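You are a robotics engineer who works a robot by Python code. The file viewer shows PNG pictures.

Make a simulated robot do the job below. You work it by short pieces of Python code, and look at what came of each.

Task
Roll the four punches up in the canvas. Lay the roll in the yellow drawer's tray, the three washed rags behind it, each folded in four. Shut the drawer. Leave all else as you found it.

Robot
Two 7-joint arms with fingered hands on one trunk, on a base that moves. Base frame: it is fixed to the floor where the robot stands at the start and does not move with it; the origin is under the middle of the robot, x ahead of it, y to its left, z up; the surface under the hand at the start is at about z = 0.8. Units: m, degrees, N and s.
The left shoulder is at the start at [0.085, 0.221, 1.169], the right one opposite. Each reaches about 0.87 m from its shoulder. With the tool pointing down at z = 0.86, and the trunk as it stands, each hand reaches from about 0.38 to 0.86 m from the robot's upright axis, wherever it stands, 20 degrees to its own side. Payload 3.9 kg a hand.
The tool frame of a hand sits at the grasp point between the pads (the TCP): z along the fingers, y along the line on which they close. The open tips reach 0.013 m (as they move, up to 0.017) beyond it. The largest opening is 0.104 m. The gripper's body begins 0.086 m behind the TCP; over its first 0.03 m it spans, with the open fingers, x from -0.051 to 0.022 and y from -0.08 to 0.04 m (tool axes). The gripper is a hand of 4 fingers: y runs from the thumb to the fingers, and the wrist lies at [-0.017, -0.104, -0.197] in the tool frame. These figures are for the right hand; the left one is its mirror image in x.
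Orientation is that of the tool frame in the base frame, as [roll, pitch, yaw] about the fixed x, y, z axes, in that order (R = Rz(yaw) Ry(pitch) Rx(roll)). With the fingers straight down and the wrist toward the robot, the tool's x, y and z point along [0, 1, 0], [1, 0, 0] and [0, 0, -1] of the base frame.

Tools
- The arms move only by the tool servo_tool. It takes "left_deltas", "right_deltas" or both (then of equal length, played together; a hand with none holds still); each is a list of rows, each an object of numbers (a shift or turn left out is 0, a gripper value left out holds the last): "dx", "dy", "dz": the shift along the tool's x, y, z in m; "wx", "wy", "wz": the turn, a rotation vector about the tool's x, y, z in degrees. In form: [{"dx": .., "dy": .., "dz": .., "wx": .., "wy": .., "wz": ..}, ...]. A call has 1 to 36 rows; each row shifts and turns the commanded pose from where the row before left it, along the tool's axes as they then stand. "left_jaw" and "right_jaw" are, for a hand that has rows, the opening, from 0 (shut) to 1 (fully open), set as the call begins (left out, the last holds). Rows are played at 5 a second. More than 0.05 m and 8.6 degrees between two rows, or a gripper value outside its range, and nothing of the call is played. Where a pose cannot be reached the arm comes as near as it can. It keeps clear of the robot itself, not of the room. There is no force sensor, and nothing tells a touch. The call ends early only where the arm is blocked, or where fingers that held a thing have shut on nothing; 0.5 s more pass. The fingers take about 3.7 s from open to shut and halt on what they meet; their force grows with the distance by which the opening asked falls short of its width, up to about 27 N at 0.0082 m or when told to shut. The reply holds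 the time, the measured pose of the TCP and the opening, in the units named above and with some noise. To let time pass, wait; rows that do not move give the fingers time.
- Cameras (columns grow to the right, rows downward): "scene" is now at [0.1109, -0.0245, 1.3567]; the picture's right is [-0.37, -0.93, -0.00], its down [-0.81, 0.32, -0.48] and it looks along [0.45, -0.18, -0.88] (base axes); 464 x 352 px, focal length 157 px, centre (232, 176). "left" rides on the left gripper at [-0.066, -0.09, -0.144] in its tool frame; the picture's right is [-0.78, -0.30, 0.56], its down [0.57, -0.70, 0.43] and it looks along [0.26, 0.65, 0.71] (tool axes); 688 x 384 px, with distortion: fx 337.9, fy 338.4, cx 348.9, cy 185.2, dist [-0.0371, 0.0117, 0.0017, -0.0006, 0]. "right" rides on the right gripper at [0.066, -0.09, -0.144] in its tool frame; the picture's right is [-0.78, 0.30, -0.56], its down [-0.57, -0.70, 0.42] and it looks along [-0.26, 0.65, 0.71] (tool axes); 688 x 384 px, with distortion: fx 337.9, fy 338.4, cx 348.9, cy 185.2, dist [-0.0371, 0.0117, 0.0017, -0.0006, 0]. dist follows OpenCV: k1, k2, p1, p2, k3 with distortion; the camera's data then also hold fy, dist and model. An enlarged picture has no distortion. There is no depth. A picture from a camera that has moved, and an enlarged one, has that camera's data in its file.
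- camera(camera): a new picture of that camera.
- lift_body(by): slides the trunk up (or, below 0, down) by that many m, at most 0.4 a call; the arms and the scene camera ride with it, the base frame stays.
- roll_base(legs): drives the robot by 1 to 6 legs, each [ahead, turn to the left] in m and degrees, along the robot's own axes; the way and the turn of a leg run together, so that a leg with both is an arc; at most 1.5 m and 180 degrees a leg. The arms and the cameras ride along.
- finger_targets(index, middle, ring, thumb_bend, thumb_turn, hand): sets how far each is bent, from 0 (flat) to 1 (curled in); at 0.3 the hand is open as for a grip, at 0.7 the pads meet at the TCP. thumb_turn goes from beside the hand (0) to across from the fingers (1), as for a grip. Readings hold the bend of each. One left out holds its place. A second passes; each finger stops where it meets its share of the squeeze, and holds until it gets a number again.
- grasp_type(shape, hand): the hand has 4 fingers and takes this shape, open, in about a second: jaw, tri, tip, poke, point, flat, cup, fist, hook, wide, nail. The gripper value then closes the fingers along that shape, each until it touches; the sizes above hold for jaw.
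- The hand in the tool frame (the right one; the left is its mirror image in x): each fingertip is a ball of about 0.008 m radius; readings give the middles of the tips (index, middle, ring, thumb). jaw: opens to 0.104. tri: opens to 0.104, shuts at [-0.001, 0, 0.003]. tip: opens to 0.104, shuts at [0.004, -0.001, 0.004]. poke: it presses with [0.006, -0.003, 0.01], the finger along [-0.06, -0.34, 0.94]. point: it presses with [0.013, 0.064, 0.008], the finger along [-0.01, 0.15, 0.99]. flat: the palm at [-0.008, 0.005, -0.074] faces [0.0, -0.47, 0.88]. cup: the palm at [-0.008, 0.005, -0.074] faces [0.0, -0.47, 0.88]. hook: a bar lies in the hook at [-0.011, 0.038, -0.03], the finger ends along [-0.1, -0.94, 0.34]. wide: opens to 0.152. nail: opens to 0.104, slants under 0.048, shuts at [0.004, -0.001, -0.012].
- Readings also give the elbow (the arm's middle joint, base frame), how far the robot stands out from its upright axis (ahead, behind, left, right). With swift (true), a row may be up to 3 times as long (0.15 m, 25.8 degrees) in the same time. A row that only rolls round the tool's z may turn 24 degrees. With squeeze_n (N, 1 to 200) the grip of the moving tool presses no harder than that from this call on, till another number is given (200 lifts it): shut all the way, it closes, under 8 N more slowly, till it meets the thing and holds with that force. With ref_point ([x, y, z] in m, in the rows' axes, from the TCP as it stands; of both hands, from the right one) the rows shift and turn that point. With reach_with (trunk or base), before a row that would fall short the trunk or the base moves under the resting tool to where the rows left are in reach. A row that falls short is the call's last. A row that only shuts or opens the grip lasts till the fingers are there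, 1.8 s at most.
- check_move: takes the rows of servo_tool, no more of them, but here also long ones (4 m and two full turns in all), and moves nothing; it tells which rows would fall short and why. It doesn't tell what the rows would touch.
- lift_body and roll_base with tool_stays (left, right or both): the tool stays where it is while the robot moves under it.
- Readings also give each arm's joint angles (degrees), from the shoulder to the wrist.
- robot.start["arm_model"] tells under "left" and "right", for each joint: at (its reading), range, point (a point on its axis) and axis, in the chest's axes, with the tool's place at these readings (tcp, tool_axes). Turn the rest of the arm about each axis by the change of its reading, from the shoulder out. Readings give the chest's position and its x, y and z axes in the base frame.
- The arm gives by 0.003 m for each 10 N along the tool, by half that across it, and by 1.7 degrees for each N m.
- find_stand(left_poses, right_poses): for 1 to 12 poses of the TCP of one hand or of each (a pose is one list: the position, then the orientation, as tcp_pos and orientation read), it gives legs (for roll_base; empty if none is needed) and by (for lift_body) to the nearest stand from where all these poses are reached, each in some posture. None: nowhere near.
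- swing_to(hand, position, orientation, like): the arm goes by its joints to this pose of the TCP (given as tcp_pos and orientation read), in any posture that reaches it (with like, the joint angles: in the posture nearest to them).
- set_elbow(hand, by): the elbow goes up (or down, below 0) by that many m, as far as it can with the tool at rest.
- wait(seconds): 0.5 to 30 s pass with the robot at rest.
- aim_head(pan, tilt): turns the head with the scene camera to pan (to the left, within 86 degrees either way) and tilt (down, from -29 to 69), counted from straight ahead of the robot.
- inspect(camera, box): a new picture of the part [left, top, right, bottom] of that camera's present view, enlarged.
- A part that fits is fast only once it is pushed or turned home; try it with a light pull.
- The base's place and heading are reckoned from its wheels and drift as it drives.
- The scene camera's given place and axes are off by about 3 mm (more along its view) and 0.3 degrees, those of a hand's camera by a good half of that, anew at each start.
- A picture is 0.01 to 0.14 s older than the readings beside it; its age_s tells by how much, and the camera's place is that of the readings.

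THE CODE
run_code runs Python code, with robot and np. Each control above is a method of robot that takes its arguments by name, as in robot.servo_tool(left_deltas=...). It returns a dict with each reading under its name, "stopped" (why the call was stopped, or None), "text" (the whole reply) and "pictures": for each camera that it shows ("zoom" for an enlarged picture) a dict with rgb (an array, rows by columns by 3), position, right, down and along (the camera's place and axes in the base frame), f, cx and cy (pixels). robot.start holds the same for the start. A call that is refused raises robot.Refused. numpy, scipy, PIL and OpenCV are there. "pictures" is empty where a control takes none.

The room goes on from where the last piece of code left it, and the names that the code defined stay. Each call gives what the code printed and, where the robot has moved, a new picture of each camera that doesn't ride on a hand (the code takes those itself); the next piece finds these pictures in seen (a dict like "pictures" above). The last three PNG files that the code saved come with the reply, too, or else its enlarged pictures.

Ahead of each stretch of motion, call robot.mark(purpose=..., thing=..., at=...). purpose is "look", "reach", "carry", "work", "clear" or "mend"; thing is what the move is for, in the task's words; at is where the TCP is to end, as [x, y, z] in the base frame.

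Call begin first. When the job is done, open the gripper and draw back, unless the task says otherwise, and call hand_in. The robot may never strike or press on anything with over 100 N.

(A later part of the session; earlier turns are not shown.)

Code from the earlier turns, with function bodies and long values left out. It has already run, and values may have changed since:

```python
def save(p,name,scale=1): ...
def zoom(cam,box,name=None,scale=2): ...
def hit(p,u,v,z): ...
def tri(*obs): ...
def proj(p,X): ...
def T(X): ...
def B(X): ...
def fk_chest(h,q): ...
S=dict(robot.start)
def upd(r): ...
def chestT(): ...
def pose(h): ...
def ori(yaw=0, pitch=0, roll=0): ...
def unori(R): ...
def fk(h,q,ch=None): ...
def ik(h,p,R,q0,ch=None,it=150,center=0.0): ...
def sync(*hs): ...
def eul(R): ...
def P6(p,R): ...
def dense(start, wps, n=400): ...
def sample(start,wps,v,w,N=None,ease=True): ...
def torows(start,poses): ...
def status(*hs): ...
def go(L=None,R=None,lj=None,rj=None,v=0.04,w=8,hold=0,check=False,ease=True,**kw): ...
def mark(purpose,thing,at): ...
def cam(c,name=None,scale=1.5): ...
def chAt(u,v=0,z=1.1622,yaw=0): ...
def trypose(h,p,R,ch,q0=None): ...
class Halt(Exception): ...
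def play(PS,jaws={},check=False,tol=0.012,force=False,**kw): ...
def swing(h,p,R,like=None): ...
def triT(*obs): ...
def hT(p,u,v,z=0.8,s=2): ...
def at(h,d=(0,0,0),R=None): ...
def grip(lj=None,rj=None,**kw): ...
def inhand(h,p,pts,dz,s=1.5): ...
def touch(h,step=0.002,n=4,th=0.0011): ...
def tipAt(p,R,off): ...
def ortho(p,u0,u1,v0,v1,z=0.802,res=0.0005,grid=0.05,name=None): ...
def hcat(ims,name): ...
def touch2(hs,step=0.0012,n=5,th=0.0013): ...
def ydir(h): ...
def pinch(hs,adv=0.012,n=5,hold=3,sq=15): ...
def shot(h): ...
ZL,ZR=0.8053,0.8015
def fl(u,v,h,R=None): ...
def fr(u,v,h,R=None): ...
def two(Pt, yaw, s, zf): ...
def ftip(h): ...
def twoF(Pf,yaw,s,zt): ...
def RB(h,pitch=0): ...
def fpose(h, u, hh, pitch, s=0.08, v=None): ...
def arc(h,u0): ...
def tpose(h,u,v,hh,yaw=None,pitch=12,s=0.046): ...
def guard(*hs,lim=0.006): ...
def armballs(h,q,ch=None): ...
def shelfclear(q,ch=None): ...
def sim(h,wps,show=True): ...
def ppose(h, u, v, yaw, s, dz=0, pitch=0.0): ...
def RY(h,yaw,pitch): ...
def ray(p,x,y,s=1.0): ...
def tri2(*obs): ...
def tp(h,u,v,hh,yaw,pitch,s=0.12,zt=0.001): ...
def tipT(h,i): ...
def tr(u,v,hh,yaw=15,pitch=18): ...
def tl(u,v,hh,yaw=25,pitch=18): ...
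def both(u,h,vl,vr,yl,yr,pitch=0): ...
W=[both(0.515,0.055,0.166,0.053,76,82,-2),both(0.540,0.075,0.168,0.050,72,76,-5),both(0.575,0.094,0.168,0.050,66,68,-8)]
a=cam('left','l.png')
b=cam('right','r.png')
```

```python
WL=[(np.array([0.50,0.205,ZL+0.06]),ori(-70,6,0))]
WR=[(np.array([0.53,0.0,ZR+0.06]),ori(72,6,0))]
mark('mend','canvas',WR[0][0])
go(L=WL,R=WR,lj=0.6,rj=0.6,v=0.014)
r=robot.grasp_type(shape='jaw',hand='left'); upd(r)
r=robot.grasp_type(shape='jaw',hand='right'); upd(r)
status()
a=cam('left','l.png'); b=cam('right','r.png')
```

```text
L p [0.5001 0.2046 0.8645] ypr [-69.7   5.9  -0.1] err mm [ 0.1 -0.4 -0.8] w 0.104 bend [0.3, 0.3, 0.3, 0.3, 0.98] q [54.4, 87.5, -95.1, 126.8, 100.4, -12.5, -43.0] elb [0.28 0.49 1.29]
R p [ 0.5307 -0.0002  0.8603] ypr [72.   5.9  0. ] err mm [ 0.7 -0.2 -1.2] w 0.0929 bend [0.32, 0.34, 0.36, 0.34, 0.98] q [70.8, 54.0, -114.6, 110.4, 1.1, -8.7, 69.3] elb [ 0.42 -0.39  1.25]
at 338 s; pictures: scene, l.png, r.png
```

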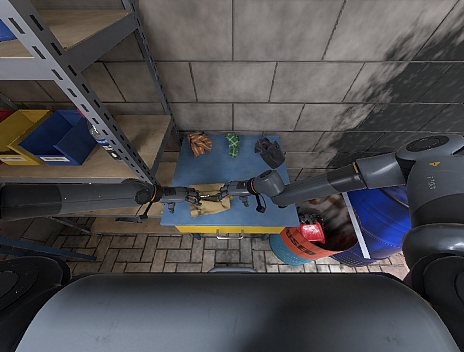

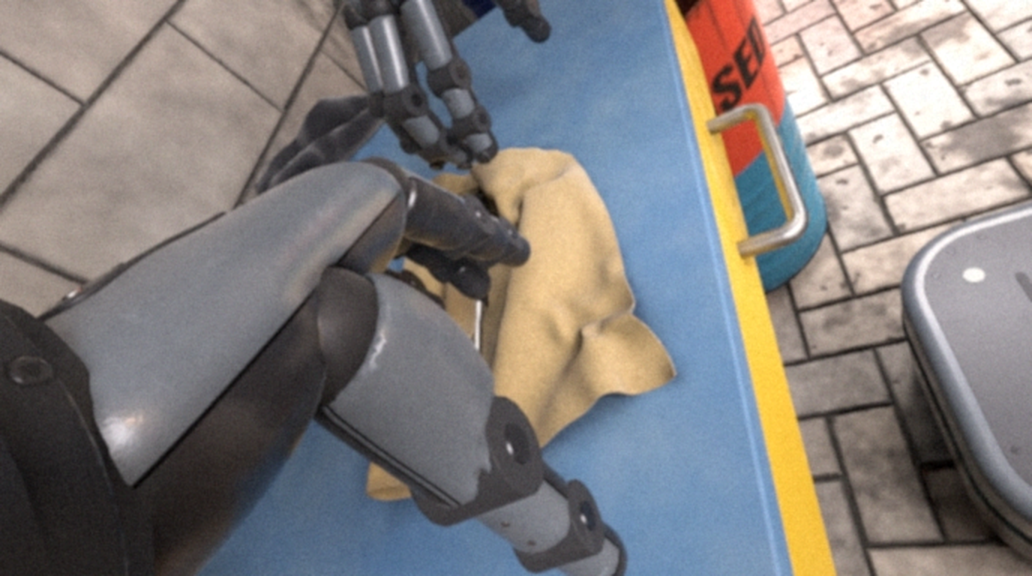

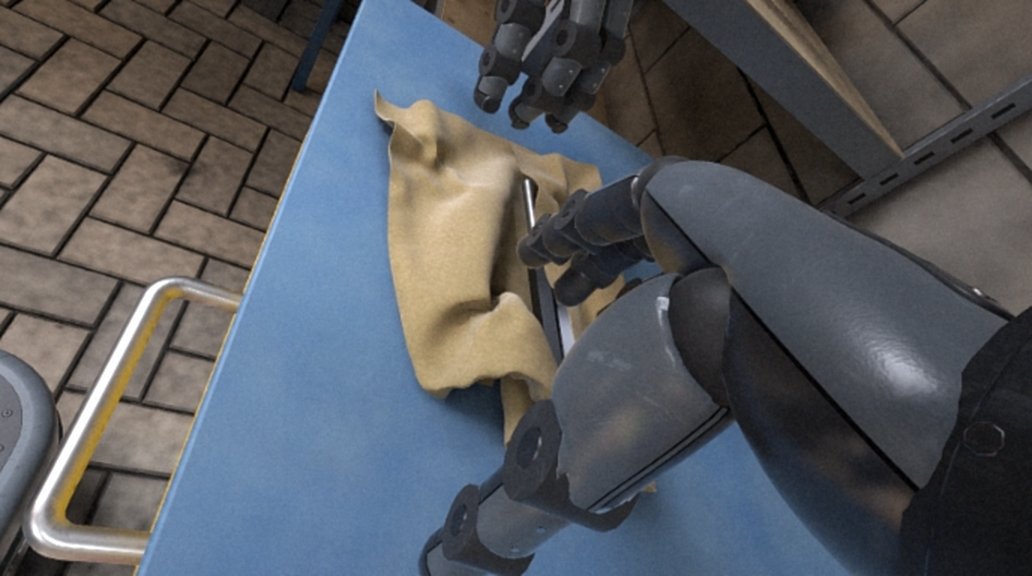

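```python
def t37(h,u,v,hh,yaw,pitch=10): return tp(h,u,v,hh,yaw if h=='right' else -yaw,pitch,0.054,0.003)
WR=[t37('right',0.523,0.030,0.028,78),t37('right',0.523,0.032,0.010,80),t37('right',0.523,0.032,-0.0012,80)]
WL=[t37('left',0.484,0.215,0.04,74),t37('left',0.484,0.205,0.036,75),t37('left',0.484,0.200,0.034,75)]
go(L=WL,R=WR,lj=0.37,rj=0.37,v=0.007)
print(np.round(tipT('right',3),4))
go(R=t37('right',0.489,0.014,-0.0012,84),v=0.008)
status()
a=cam('left','l.png'); b=cam('right','r.png'); zs=zoom('scene',[182,178,242,222],'zs.png')
```

```text
[0.5231 0.0322 0.8113]
L p [0.4903 0.1748 0.8555] ypr [-74.9  10.2  -0.3] err mm [-0.4  0.  -0.4] w 0.0383 bend [0.55, 0.55, 0.55, 0.54, 1.0] q [49.6, 83.6, -89.2, 124.4, 115.0, -14.5, -60.5] elb [0.29 0.49 1.28]
R p [0.4934 0.0417 0.8189] ypr [84.2 10.1 -0.1] err mm [1.7 1.7 2. ] w 0.0397 bend [0.55, 0.55, 0.55, 0.54, 1.0] q [61.6, 46.1, -110.6, 102.2, -3.5, -1.1, 60.9] elb [ 0.42 -0.37  1.2 ]
at 343 s; pictures: scene, l.png, r.png, zs.png
```

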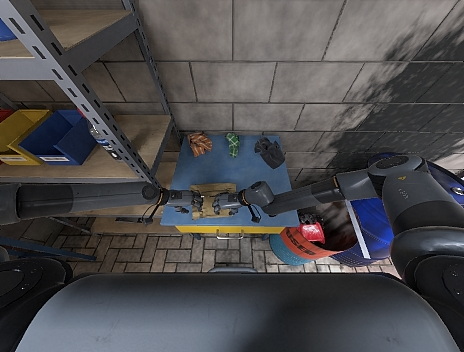

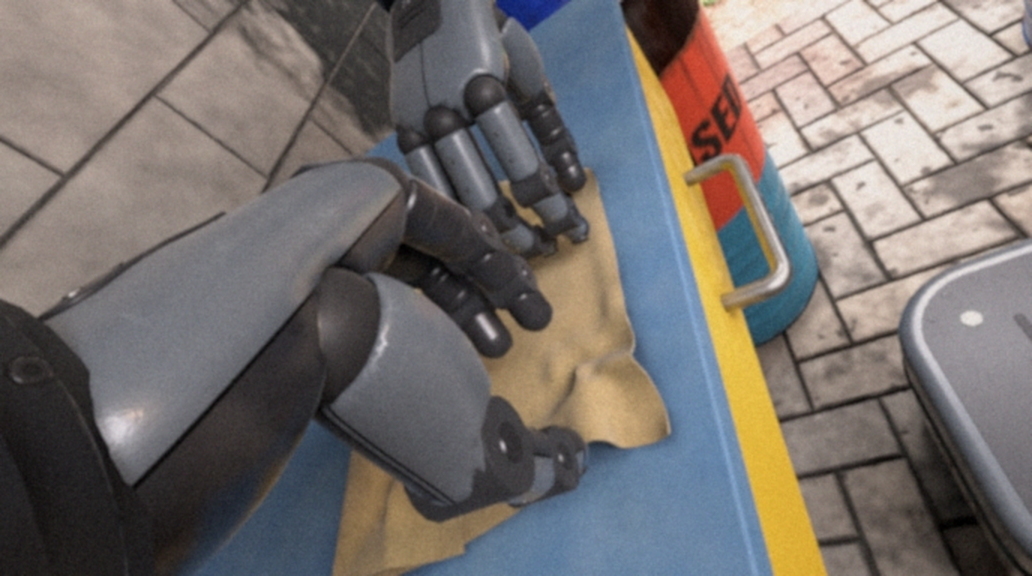

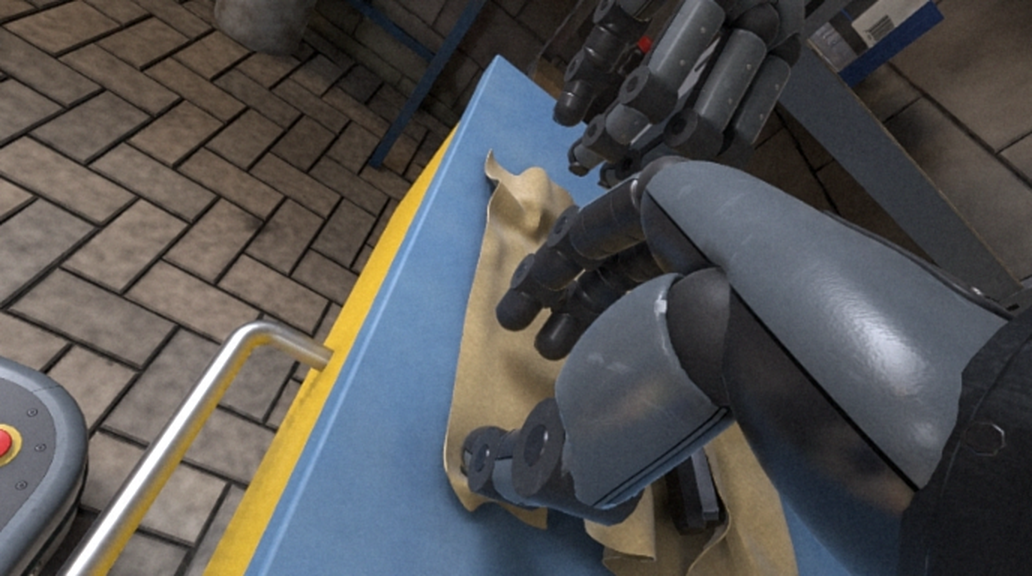

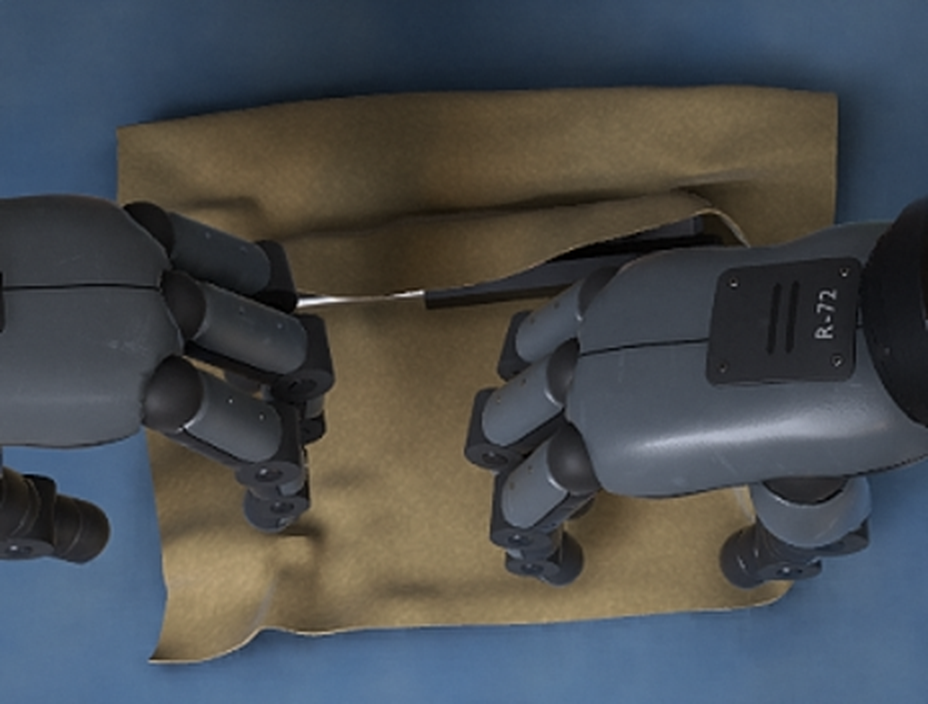

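```python
WR=[t37('right',0.489,0.012,0.012,84),t37('right',0.489,-0.012,0.022,84),t37('right',0.489,-0.012,0.022,84)]
WL=[t37('left',0.478,0.185,0.028,75),t37('left',0.475,0.168,0.014,75),t37('left',0.475,0.167,-0.0025,75)]
go(L=WL,R=WR,v=0.009)
print(np.round(tipT('left',3),4)); status()
go(L=t37('left',0.484,0.210,-0.0025,78),v=0.008)
status()
a=cam('left','l.png'); b=cam('right','r.png'); zs=zoom('scene',[182,178,242,222],'zs.png')
```

```text
[0.475  0.1672 0.8127]
L p [0.4816 0.1411 0.8205] ypr [-74.9   9.9   0. ] err mm [-0.1 -0.7  1.1] w 0.0383 bend [0.55, 0.55, 0.55, 0.54, 1.0] q [52.9, 75.4, -102.9, 122.5, 77.8, -3.1, -27.4] elb [0.32 0.48 1.25]
R p [0.4924 0.0134 0.8393] ypr [84.2 10.1 -0.1] err mm [ 0.7 -0.6 -0.8] w 0.04 bend [0.55, 0.55, 0.55, 0.54, 1.0] q [63.8, 52.4, -111.9, 107.2, -4.0, 0.5, 60.9] elb [ 0.41 -0.39  1.22]
L p [0.4887 0.1823 0.8205] ypr [-77.8  10.   -0.2] err mm [-0.7 -2.2  1.1] w 0.0383 bend [0.55, 0.55, 0.55, 0.54, 1.0] q [79.3, 70.1, -138.7, 116.1, 58.0, 18.6, -3.2] elb [0.37 0.45 1.31]
R p [0.4924 0.0132 0.8391] ypr [84.2 10.1 -0.1] err mm [ 0.6 -0.7 -1. ] w 0.04 bend [0.55, 0.55, 0.55, 0.54, 1.0] q [64.0, 52.5, -112.0, 107.4, -3.9, 0.4, 61.0] elb [ 0.41 -0.39  1.22]
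at 347 s; pictures: scene, l.png, r.png, zs.png
```

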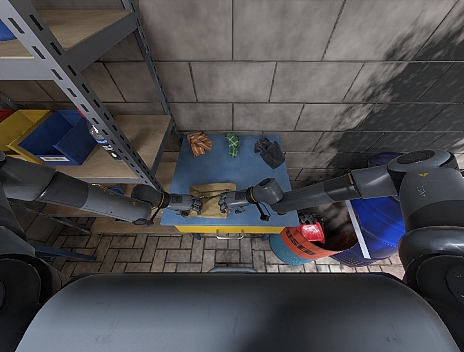

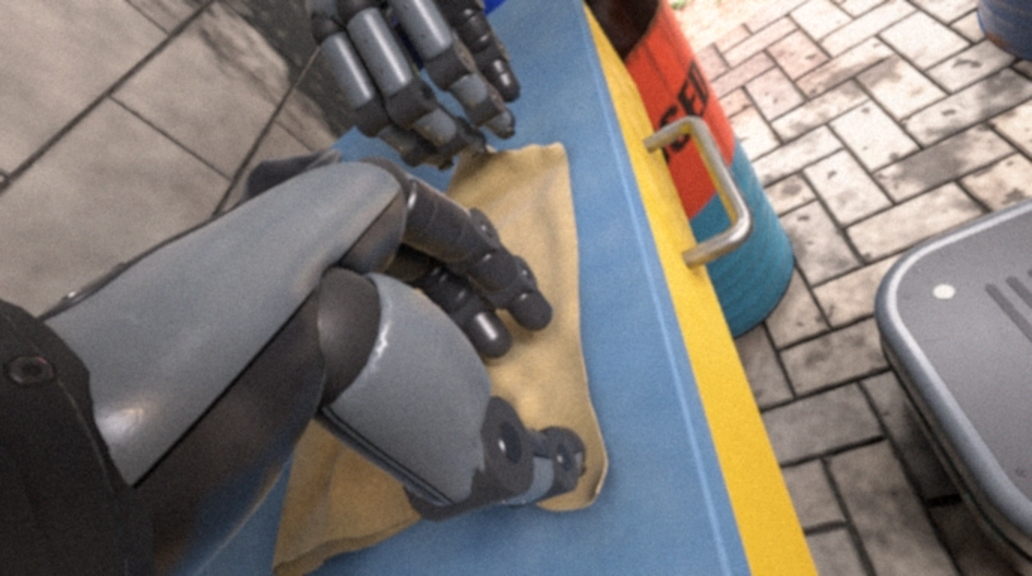

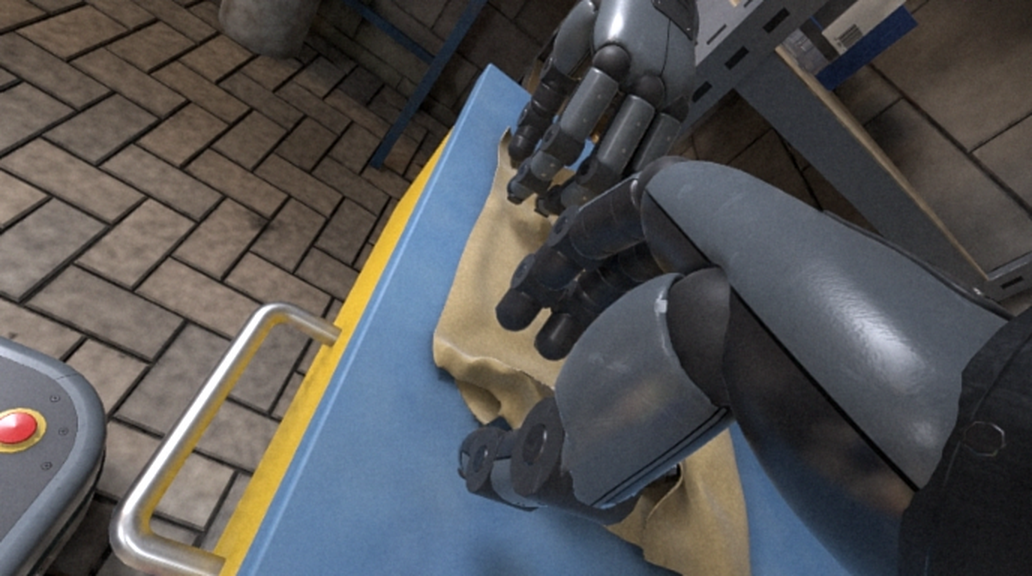

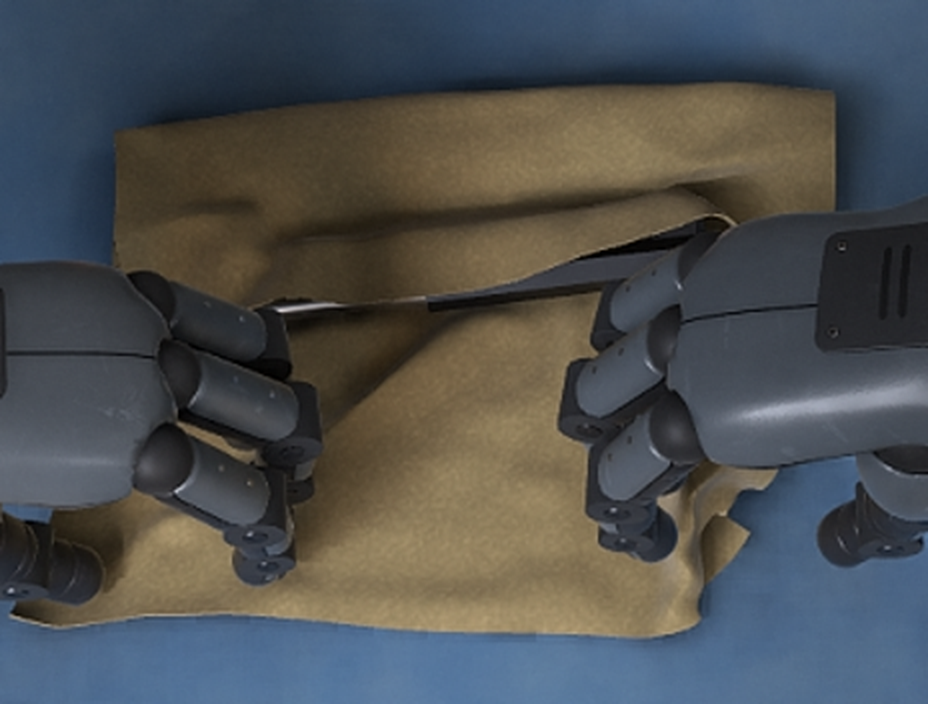

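```python
pl,Rl=ppose('left',0.483,0.207,-78,0.054)
pr,Rr=ppose('right',0.485,0.016,86,0.054)
mark('reach','canvas',pr)
go(L=[(pl+[0,0,0.002],Rl),(pl+[0,0,0.0],Rl)],R=[(pr+[0,-0.004,0.016],Rr),(pr+[0,0,0.0015],Rr)],v=0.008,w=3)
touch2(['left','right'],th=0.0018,n=7)
status()
print([np.round(tipT(h,i),4) for h in('left','right') for i in (0,3)])
zs=zoom('scene',[182,178,242,222],'zs0.png')
mark('work','canvas',[0.49,0.11,0.84])
pinch(['left','right'],adv=0.018,n=6,hold=3,sq=20)
go(L=at('left',(0.004,0,0.022)),R=at('right',(0.004,0,0.022)),v=0.008)
status(); print(S['left_fingertips'],S['right_fingertips'])
b=cam('right','r.png'); zs=zoom('scene',[182,178,242,222],'zs.png')
```

```text
left touch z 0.8160 cmd 0.8130
right touch z 0.8139 cmd 0.8119
L p [0.4877 0.1792 0.816 ] ypr [-78.    0.3   0.2] err mm [-0.9 -1.4  3. ] w 0.0386 bend [0.55, 0.55, 0.55, 0.54, 1.0] q [73.2, 72.5, -126.9, 119.7, 56.0, -0.2, -1.9] elb [0.36 0.46 1.29]
R p [0.4868 0.0431 0.8139] ypr [86.2  0.1 -0.1] err mm [-0.1  0.1  2. ] w 0.0402 bend [0.55, 0.55, 0.55, 0.55, 1.0] q [77.4, 38.0, -124.0, 103.2, 4.4, -5.8, 66.9] elb [ 0.46 -0.32  1.25]
[array([0.484 , 0.1518, 0.811 ]), array([0.4823, 0.2068, 0.8136]), array([0.4791, 0.0706, 0.8108]), array([0.4849, 0.0156, 0.8112])]
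L p [0.4952 0.1632 0.8341] ypr [-77.9  -0.1   0.1] err mm [-1.2  0.2 -0.9] w 0.0 bend [0.7, 0.71, 0.71, 0.7, 1.0] q [75.7, 72.5, -125.7, 122.1, 57.3, -3.2, -0.5] elb [0.36 0.45 1.3 ]
R p [0.4927 0.0605 0.8331] ypr [86.1  0.1  0. ] err mm [ 0.6 -0.4 -0.8] w 0.0 bend [0.7, 0.71, 0.72, 0.7, 1.0] q [81.8, 36.1, -124.5, 104.2, 7.5, -6.0, 68.4] elb [ 0.47 -0.3   1.26]
[[-0.0064, 0.0049, 0.0041], [0.0115, 0.0041, 0.0042], [0.0305, 0.0033, 0.0009], [0.0012, -0.0059, 0.0033]] [[0.007, 0.0018, 0.0042], [-0.0102, 0.0009, 0.0054], [-0.029, 0.0, 0.001], [-0.001, -0.0108, 0.0054]]
at 356 s; pictures: scene, zs0.png, r.png, zs.png
```

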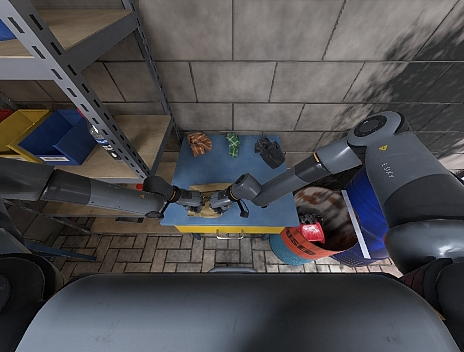

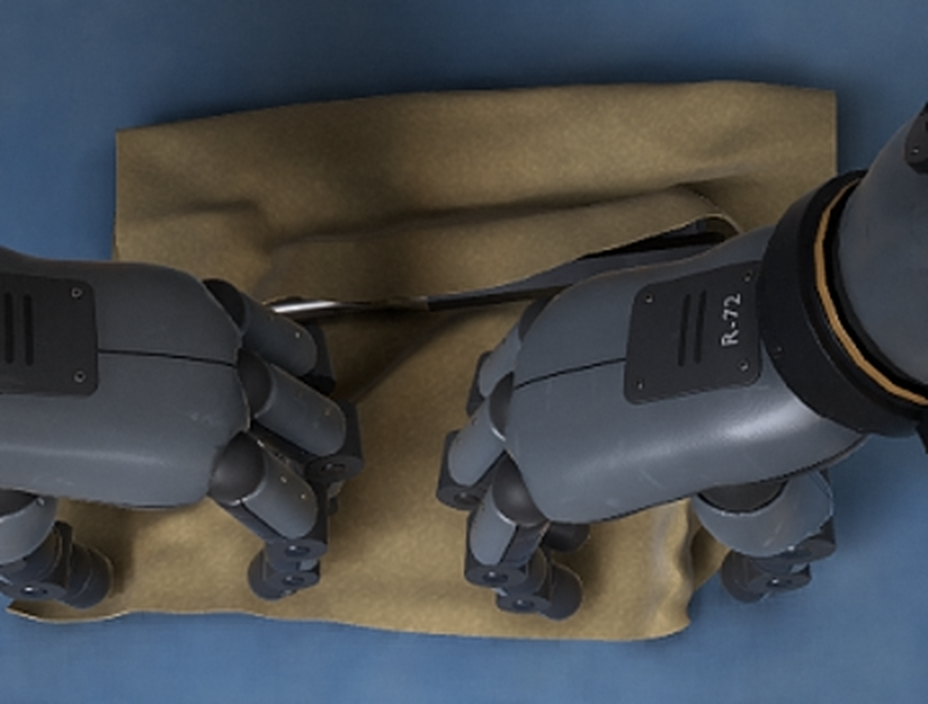

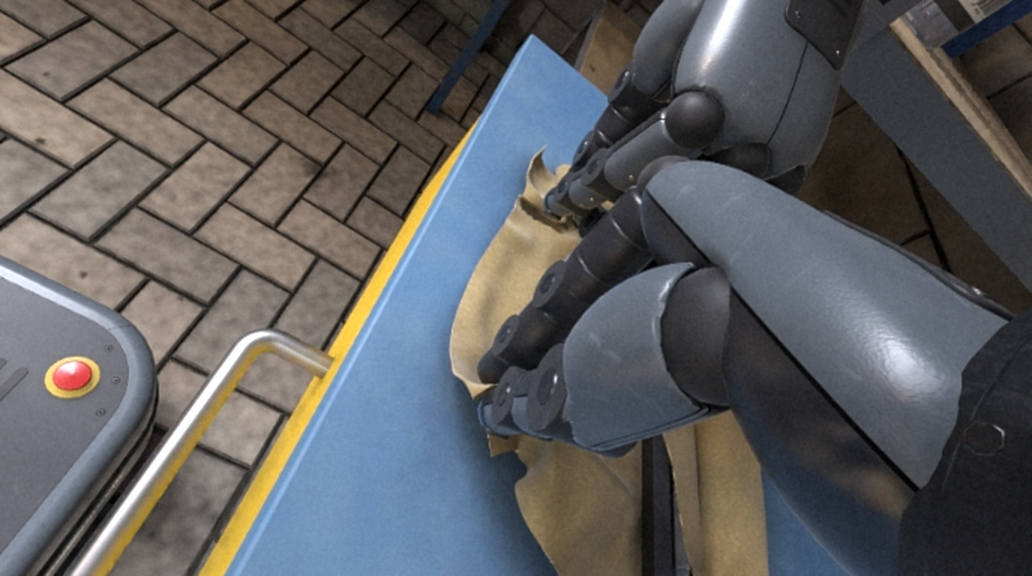

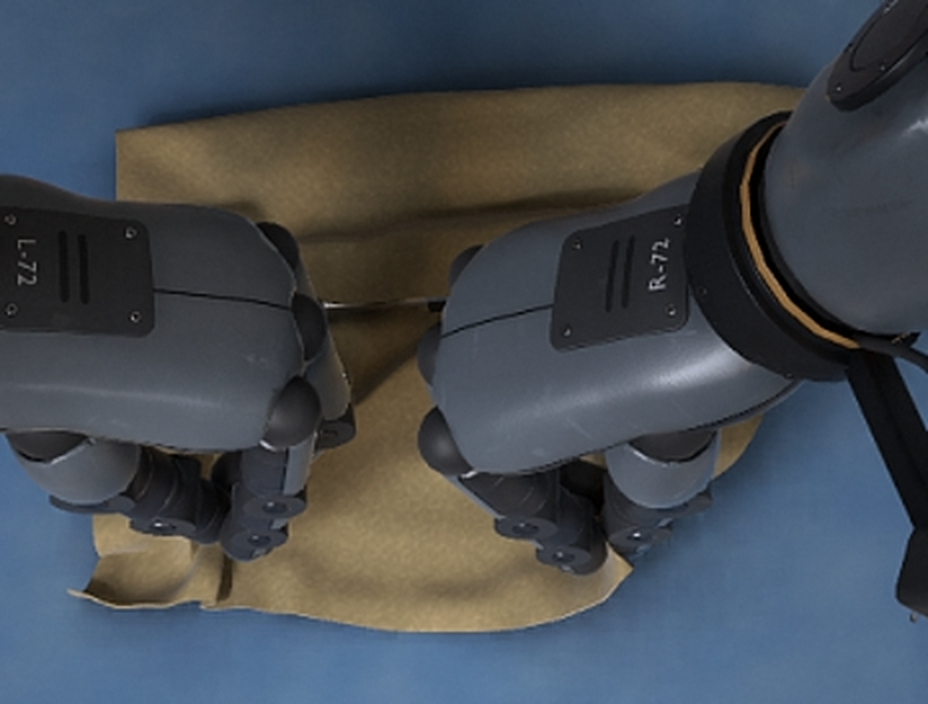

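```python
a=cam('left','l.png'); zl=zoom('left',[300,200,440,340],'zl.png'); zr=zoom('right',[300,80,420,170],'zr.png')
```

```text
at 359 s; pictures: l.png, zl.png, zr.png
```

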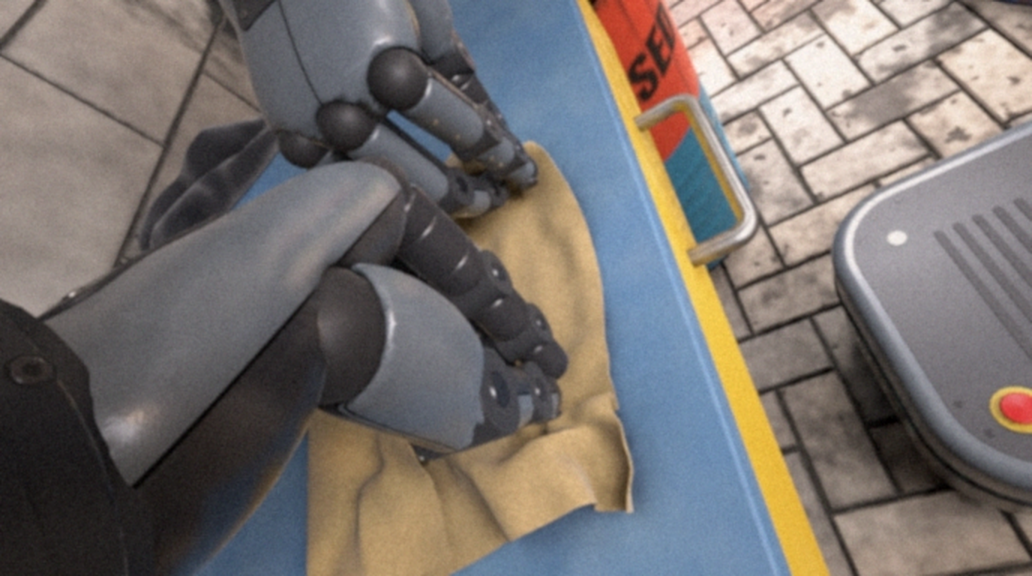

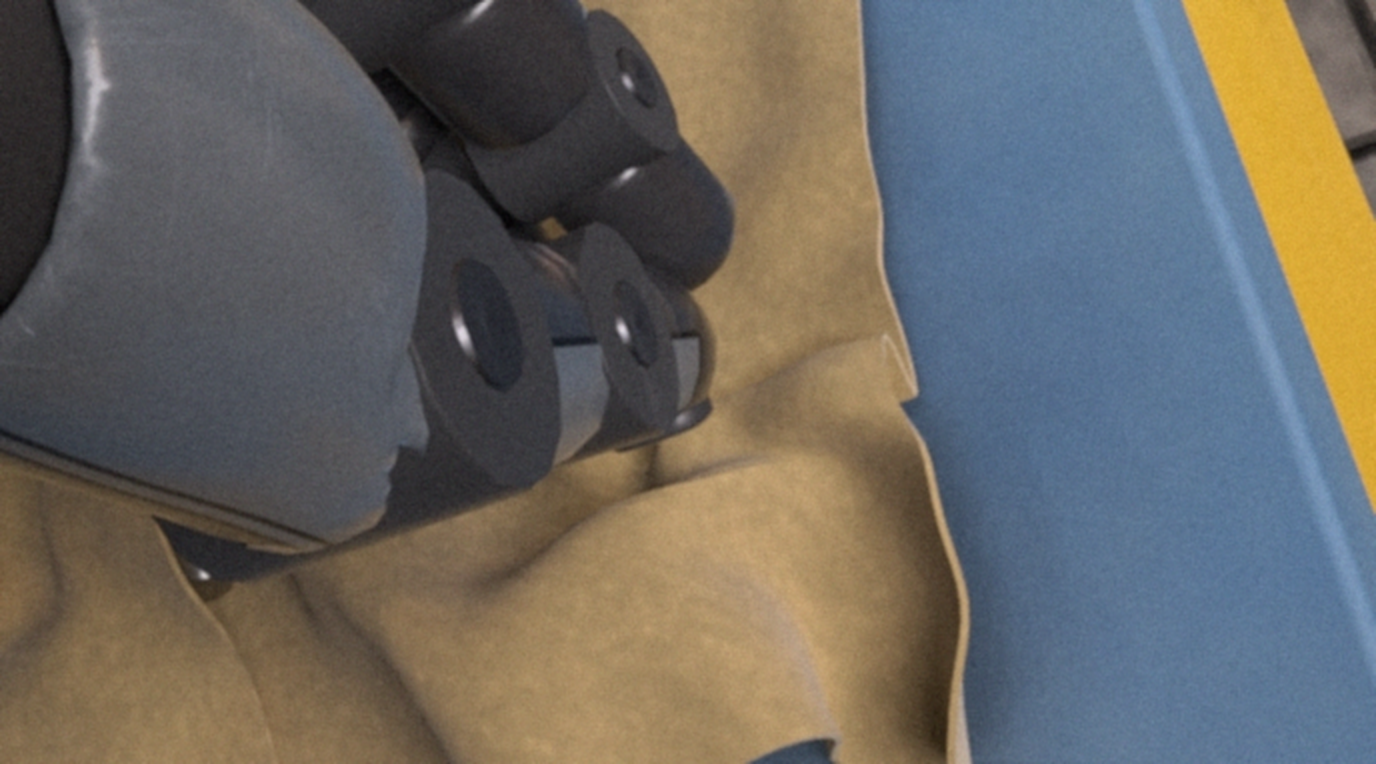

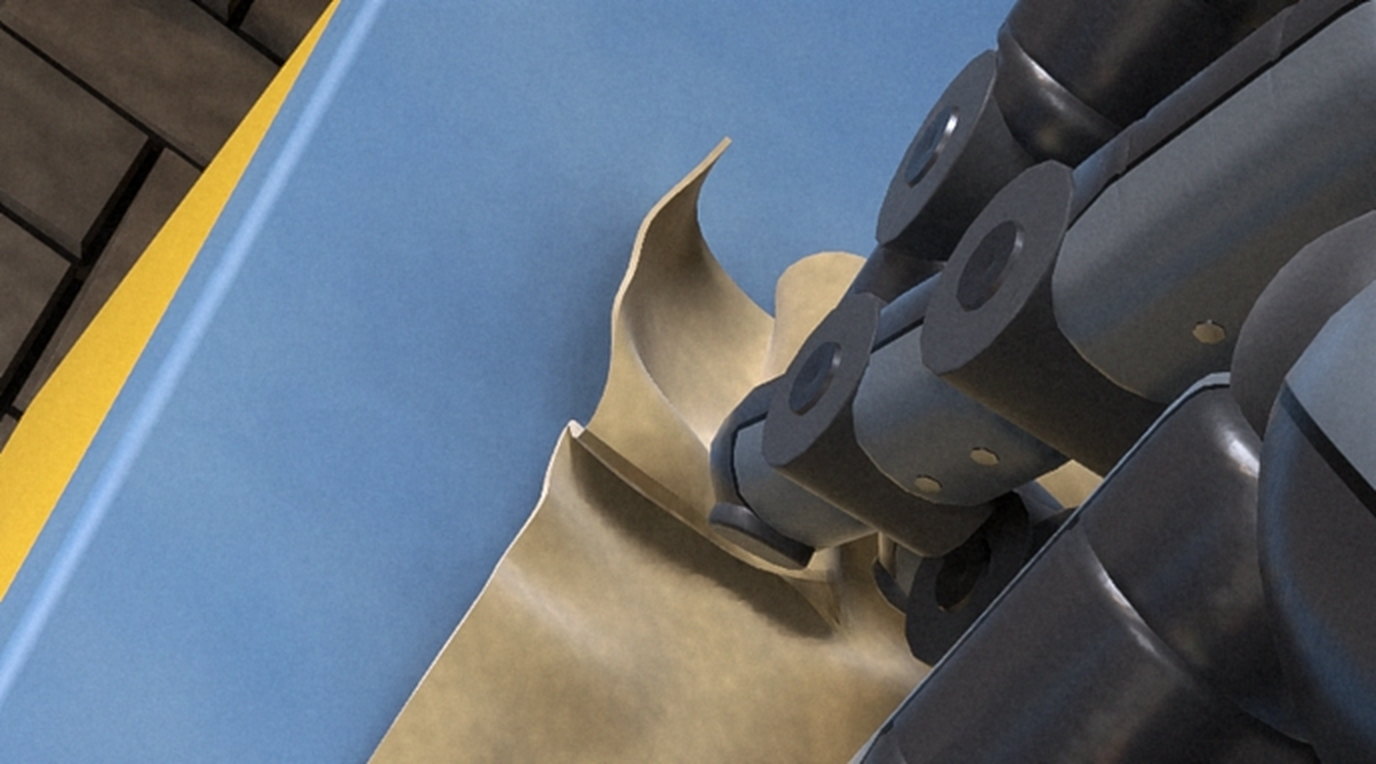

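```python
pl,Rl=ppose('left',0.484,0.200,-76,0.054,pitch=1.5)
mark('mend','canvas',pl)
go(L=[(pl+[0.002,-0.003,0.018],Rl),(pl+[0,0,0.012],Rl),(pl+[0,0,-0.001],Rl)],lj=0.37,v=0.004)
touch2(['left'],th=0.0022,n=7)
status()
print([np.round(tipT('left',i),4) for i in (0,1,3)])
zs=zoom('scene',[182,190,222,222],'zs0.png')
pinch(['left'],adv=0.018,n=6,hold=3,sq=20)
status(); print(S['left_fingertips'])
zr=zoom('right',[300,80,420,170],'zr.png'); zl=zoom('left',[300,200,440,340],'zl.png')
```

```text
left touch z 0.8164 cmd 0.8132
L p [0.4897 0.1731 0.8164] ypr [-75.8   1.2  -0.2] err mm [-0.8 -0.7  3.2] w 0.0367 bend [0.55, 0.55, 0.55, 0.57, 1.0] q [68.4, 73.7, -121.3, 119.9, 55.1, -2.0, -0.8] elb [0.35 0.46 1.28]
R p [0.492  0.0602 0.8328] ypr [86.2  0.1 -0.1] err mm [-0.1 -0.7 -1.1] w 0.0 bend [0.7, 0.71, 0.72, 0.7, 1.0] q [81.7, 36.0, -124.5, 104.1, 7.4, -6.0, 68.4] elb [ 0.47 -0.3   1.26]
[array([0.4869, 0.1441, 0.8123]), array([0.5073, 0.1494, 0.8132]), array([0.4831, 0.2002, 0.8131])]
L p [0.4943 0.1572 0.8171] ypr [-75.7   1.1  -0.1] err mm [-0.6  0.8  3.9] w 0.0 bend [0.71, 0.72, 0.72, 0.7, 1.0] q [64.9, 72.5, -116.1, 119.8, 53.6, -5.3, 0.8] elb [0.35 0.46 1.27]
R p [0.4919 0.0606 0.8333] ypr [86.2  0.1 -0.1] err mm [-0.2 -0.3 -0.6] w 0.0 bend [0.7, 0.71, 0.72, 0.7, 1.0] q [81.8, 36.0, -124.5, 104.1, 7.5, -6.0, 68.4] elb [ 0.47 -0.3   1.26]
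[[-0.0068, 0.0001, 0.003], [0.0114, -0.0001, 0.0037], [0.0285, 0.0012, 0.0003], [0.0012, -0.0128, 0.0048]]
at 366 s; pictures: scene, zs0.png, zr.png, zl.png
```

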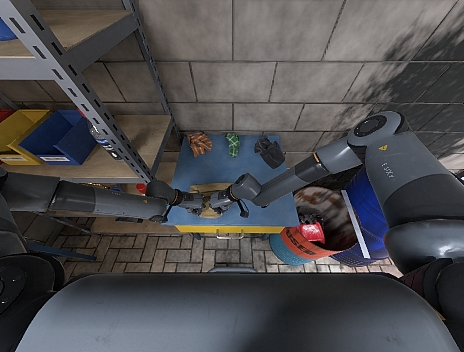

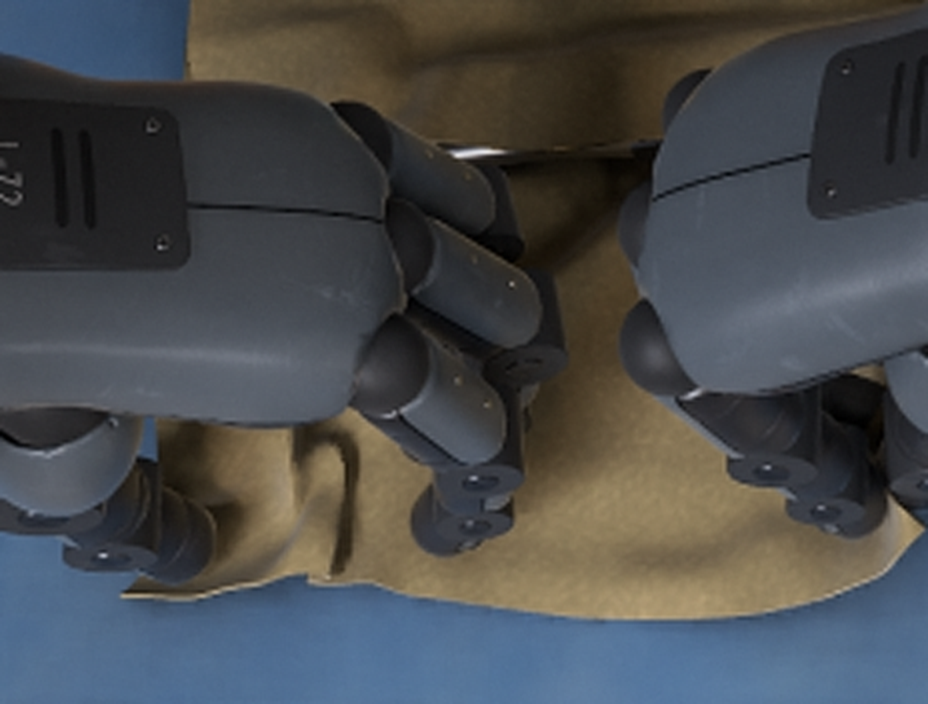

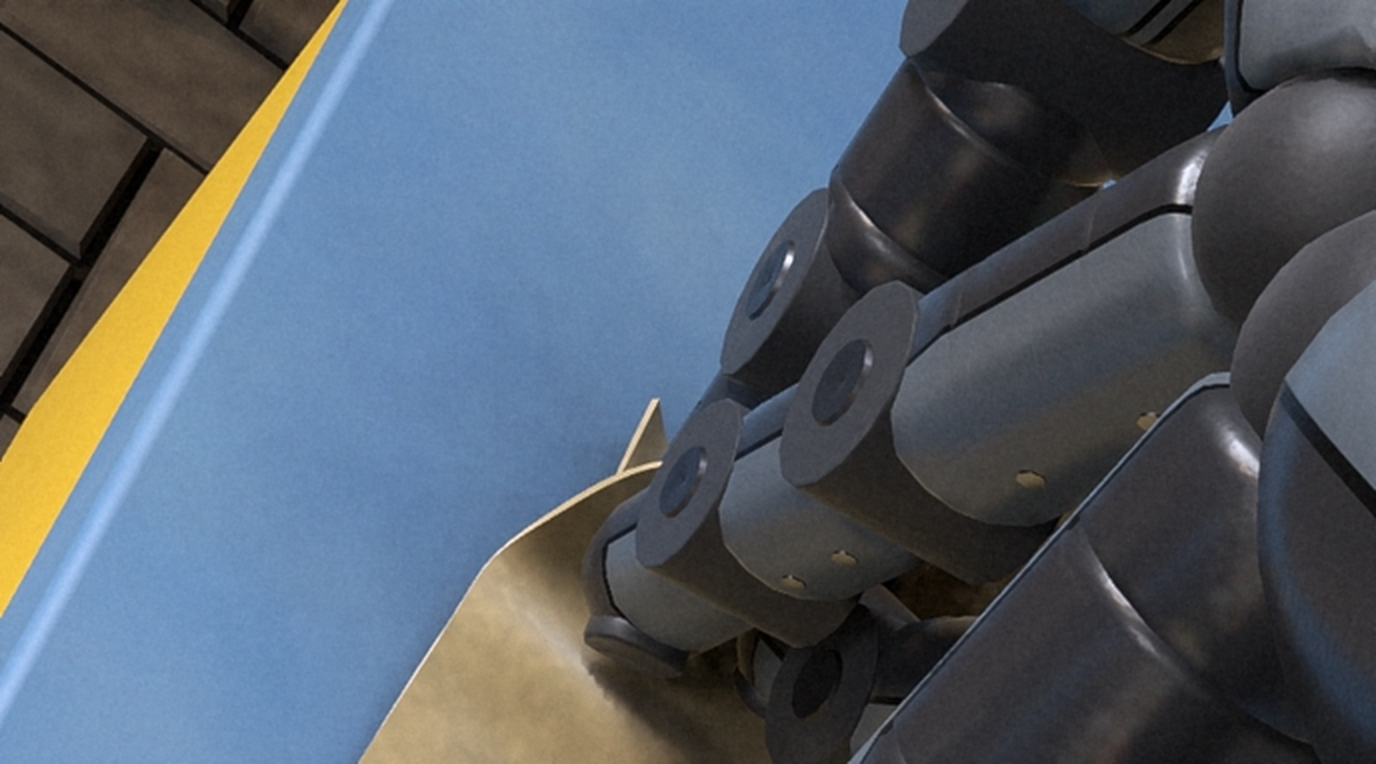

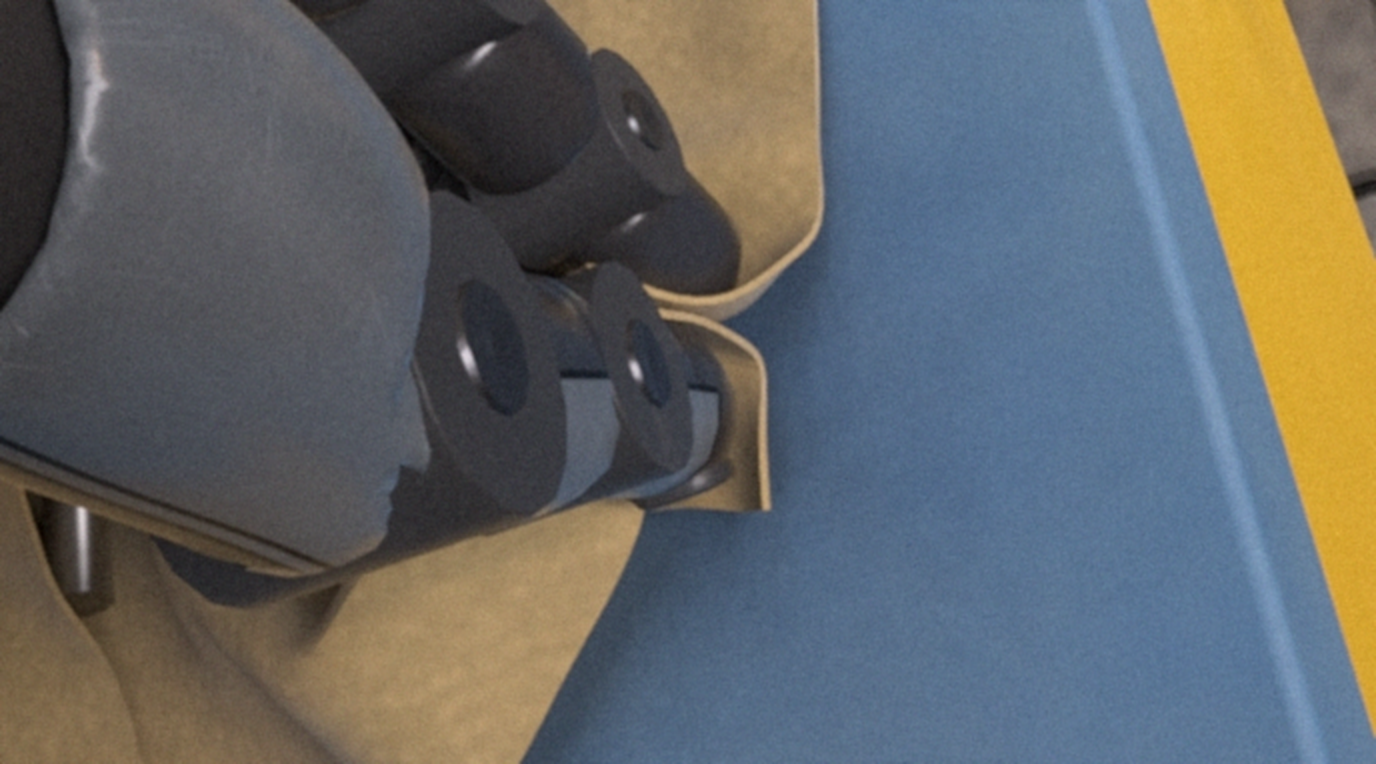

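```python
mark('work','canvas',[0.69,0.11,0.83])
W=[both(0.505,0.040,0.163,0.056,74,80,0)]
go(L=[w[0] for w in W],R=[w[1] for w in W],v=0.008)
r=robot.finger_targets(middle=0.5,ring=0.5,hand='left'); upd(r)
r=robot.finger_targets(middle=0.5,ring=0.5,hand='right'); upd(r)
status(); print(S['left_fingertips'],S['right_fingertips'])
a=cam('left','l.png'); b=cam('right','r.png'); zs=zoom('scene',[182,178,242,222],'zs.png')
```

```text
L p [0.5032 0.1639 0.8439] ypr [-73.6   0.2   0.1] err mm [ 0.2  0.9 -1.4] w 0.0 bend [0.7, 0.51, 0.5, 0.71, 1.0] q [69.1, 76.2, -117.0, 123.6, 55.7, -7.5, 1.9] elb [0.34 0.47 1.29]
R p [0.5082 0.0546 0.8397] ypr [80.2 -0.1  0.1] err mm [ 0.2 -1.4 -1.8] w 0.0 bend [0.7, 0.61, 0.61, 0.7, 1.0] q [81.6, 38.0, -123.3, 105.2, 9.1, -9.2, 70.5] elb [ 0.46 -0.31  1.27]
[[-0.007, 0.0024, 0.0036], [0.0113, 0.0341, 0.0033], [0.0321, 0.033, 0.0009], [0.0051, -0.0034, 0.0024]] [[0.0072, 0.0031, 0.0042], [-0.0108, 0.0196, 0.0033], [-0.0311, 0.0201, -0.0005], [-0.0056, -0.0034, 0.0015]]
at 370 s; pictures: scene, l.png, r.png, zs.png
```

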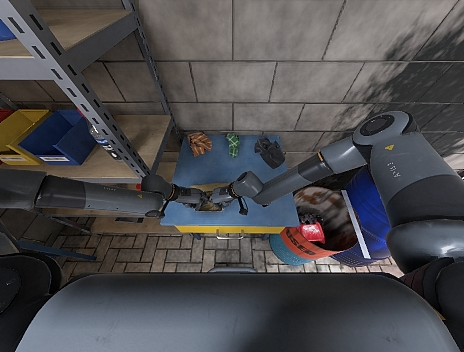

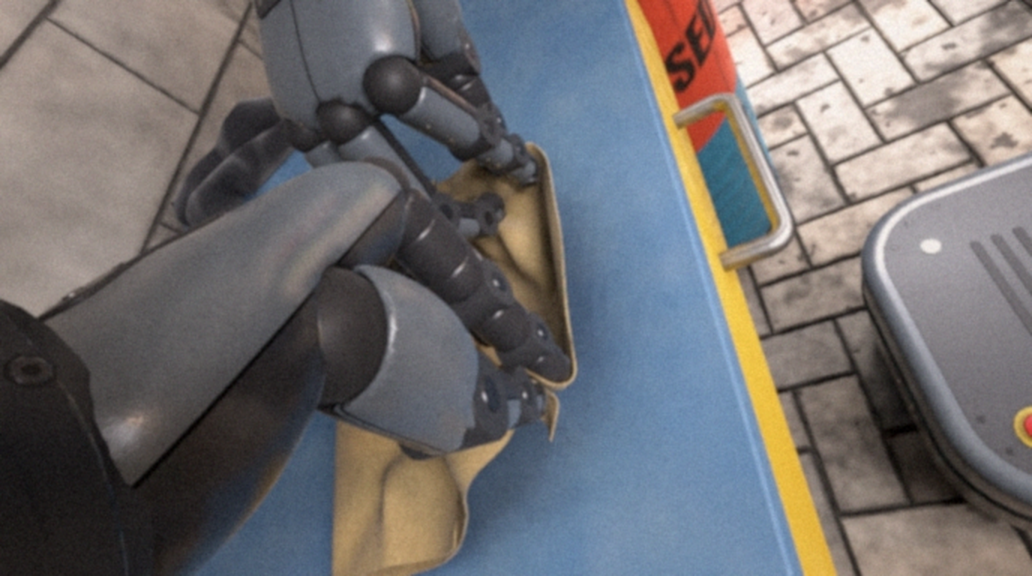

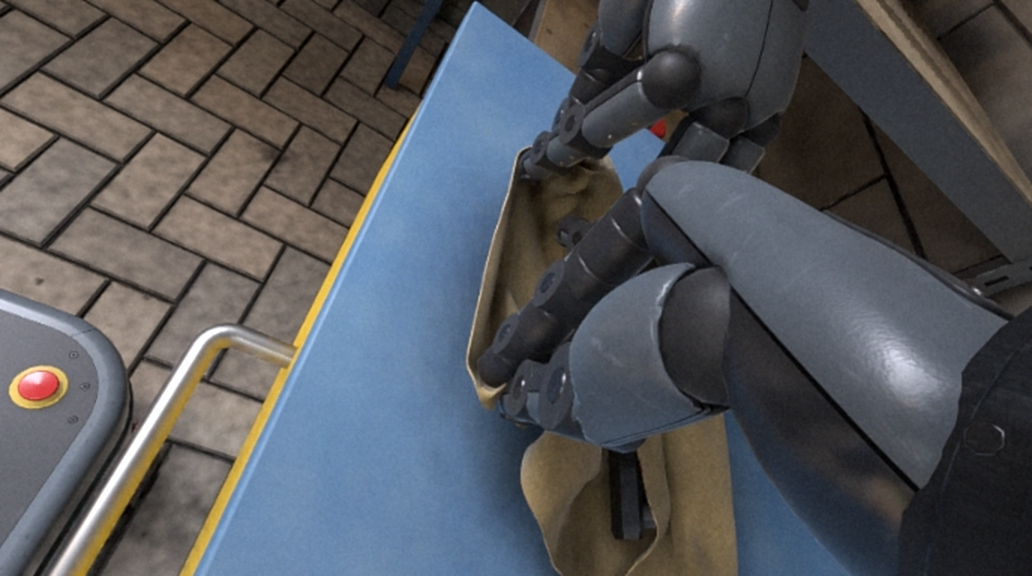

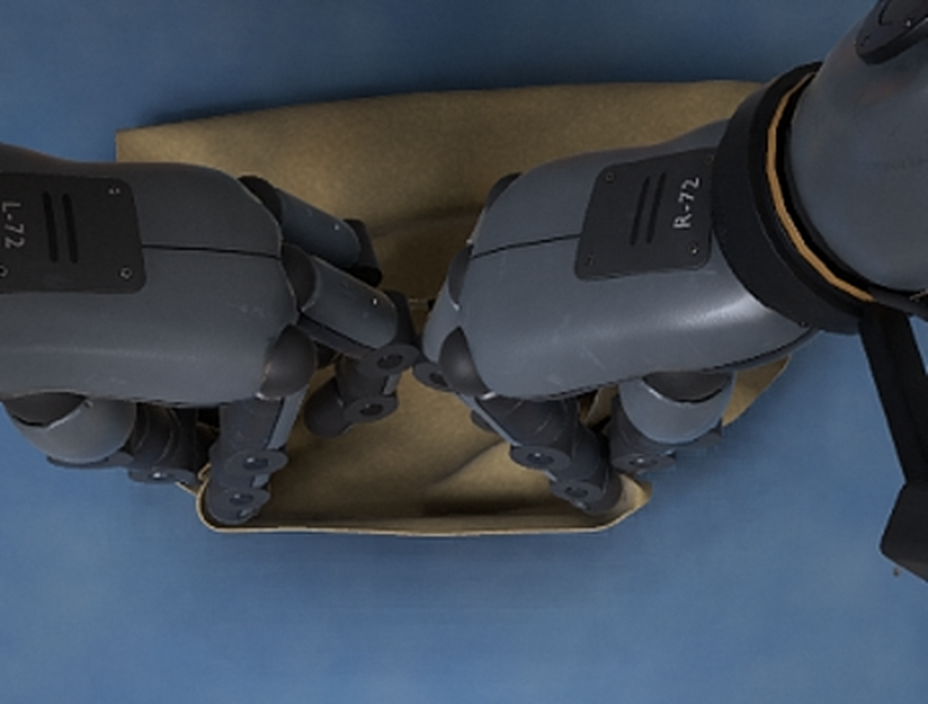

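```python
W=[both(0.525,0.064,0.163,0.055,66,70,-2),both(0.555,0.085,0.163,0.055,58,60,-5),both(0.580,0.098,0.163,0.055,52,52,-8)]
sim('left',[w[0] for w in W]+[both(0.69,0.03,0.163,0.055,48,48,-10)[0]])
go(L=[w[0] for w in W],R=[w[1] for w in W],v=0.009,w=3)
status(); print(S['left_fingertips'],S['right_fingertips'])
a=cam('left','l.png'); b=cam('right','r.png'); zs=zoom('scene',[182,170,242,214],'zs.png')
```

```text
left min shelf clearance 0.010 max err 0.000 q [  72.   53. -102.   86.  105.  -24.  -11.] elb [0.42 0.39 1.26] wr [0.67 0.25 1.04]
L p [0.5775 0.1628 0.9014] ypr [-52.3  -5.   -6.4] err mm [-0.5 -0.2 -1.9] w 0.0 bend [0.7, 0.5, 0.5, 0.71, 1.0] q [76.1, 75.5, -108.8, 120.6, 71.5, -20.0, 16.6] elb [0.35 0.46 1.32]
R p [0.5841 0.0549 0.898 ] ypr [52.3 -5.1  6.4] err mm [ 1.1 -0.1 -1.5] w 0.0 bend [0.7, 0.5, 0.5, 0.7, 1.0] q [95.1, 37.1, -125.0, 105.8, 34.1, -15.1, 83.6] elb [ 0.47 -0.28  1.33]
[[-0.007, 0.0024, 0.0036], [0.0113, 0.0341, 0.0033], [0.0321, 0.033, 0.0009], [0.0063, -0.003, 0.001]] [[0.0072, 0.002, 0.0039], [-0.0109, 0.0348, 0.0039], [-0.0324, 0.0334, 0.0006], [-0.006, -0.0025, 0.0024]]
at 373 s; pictures: scene, l.png, r.png, zs.png
```

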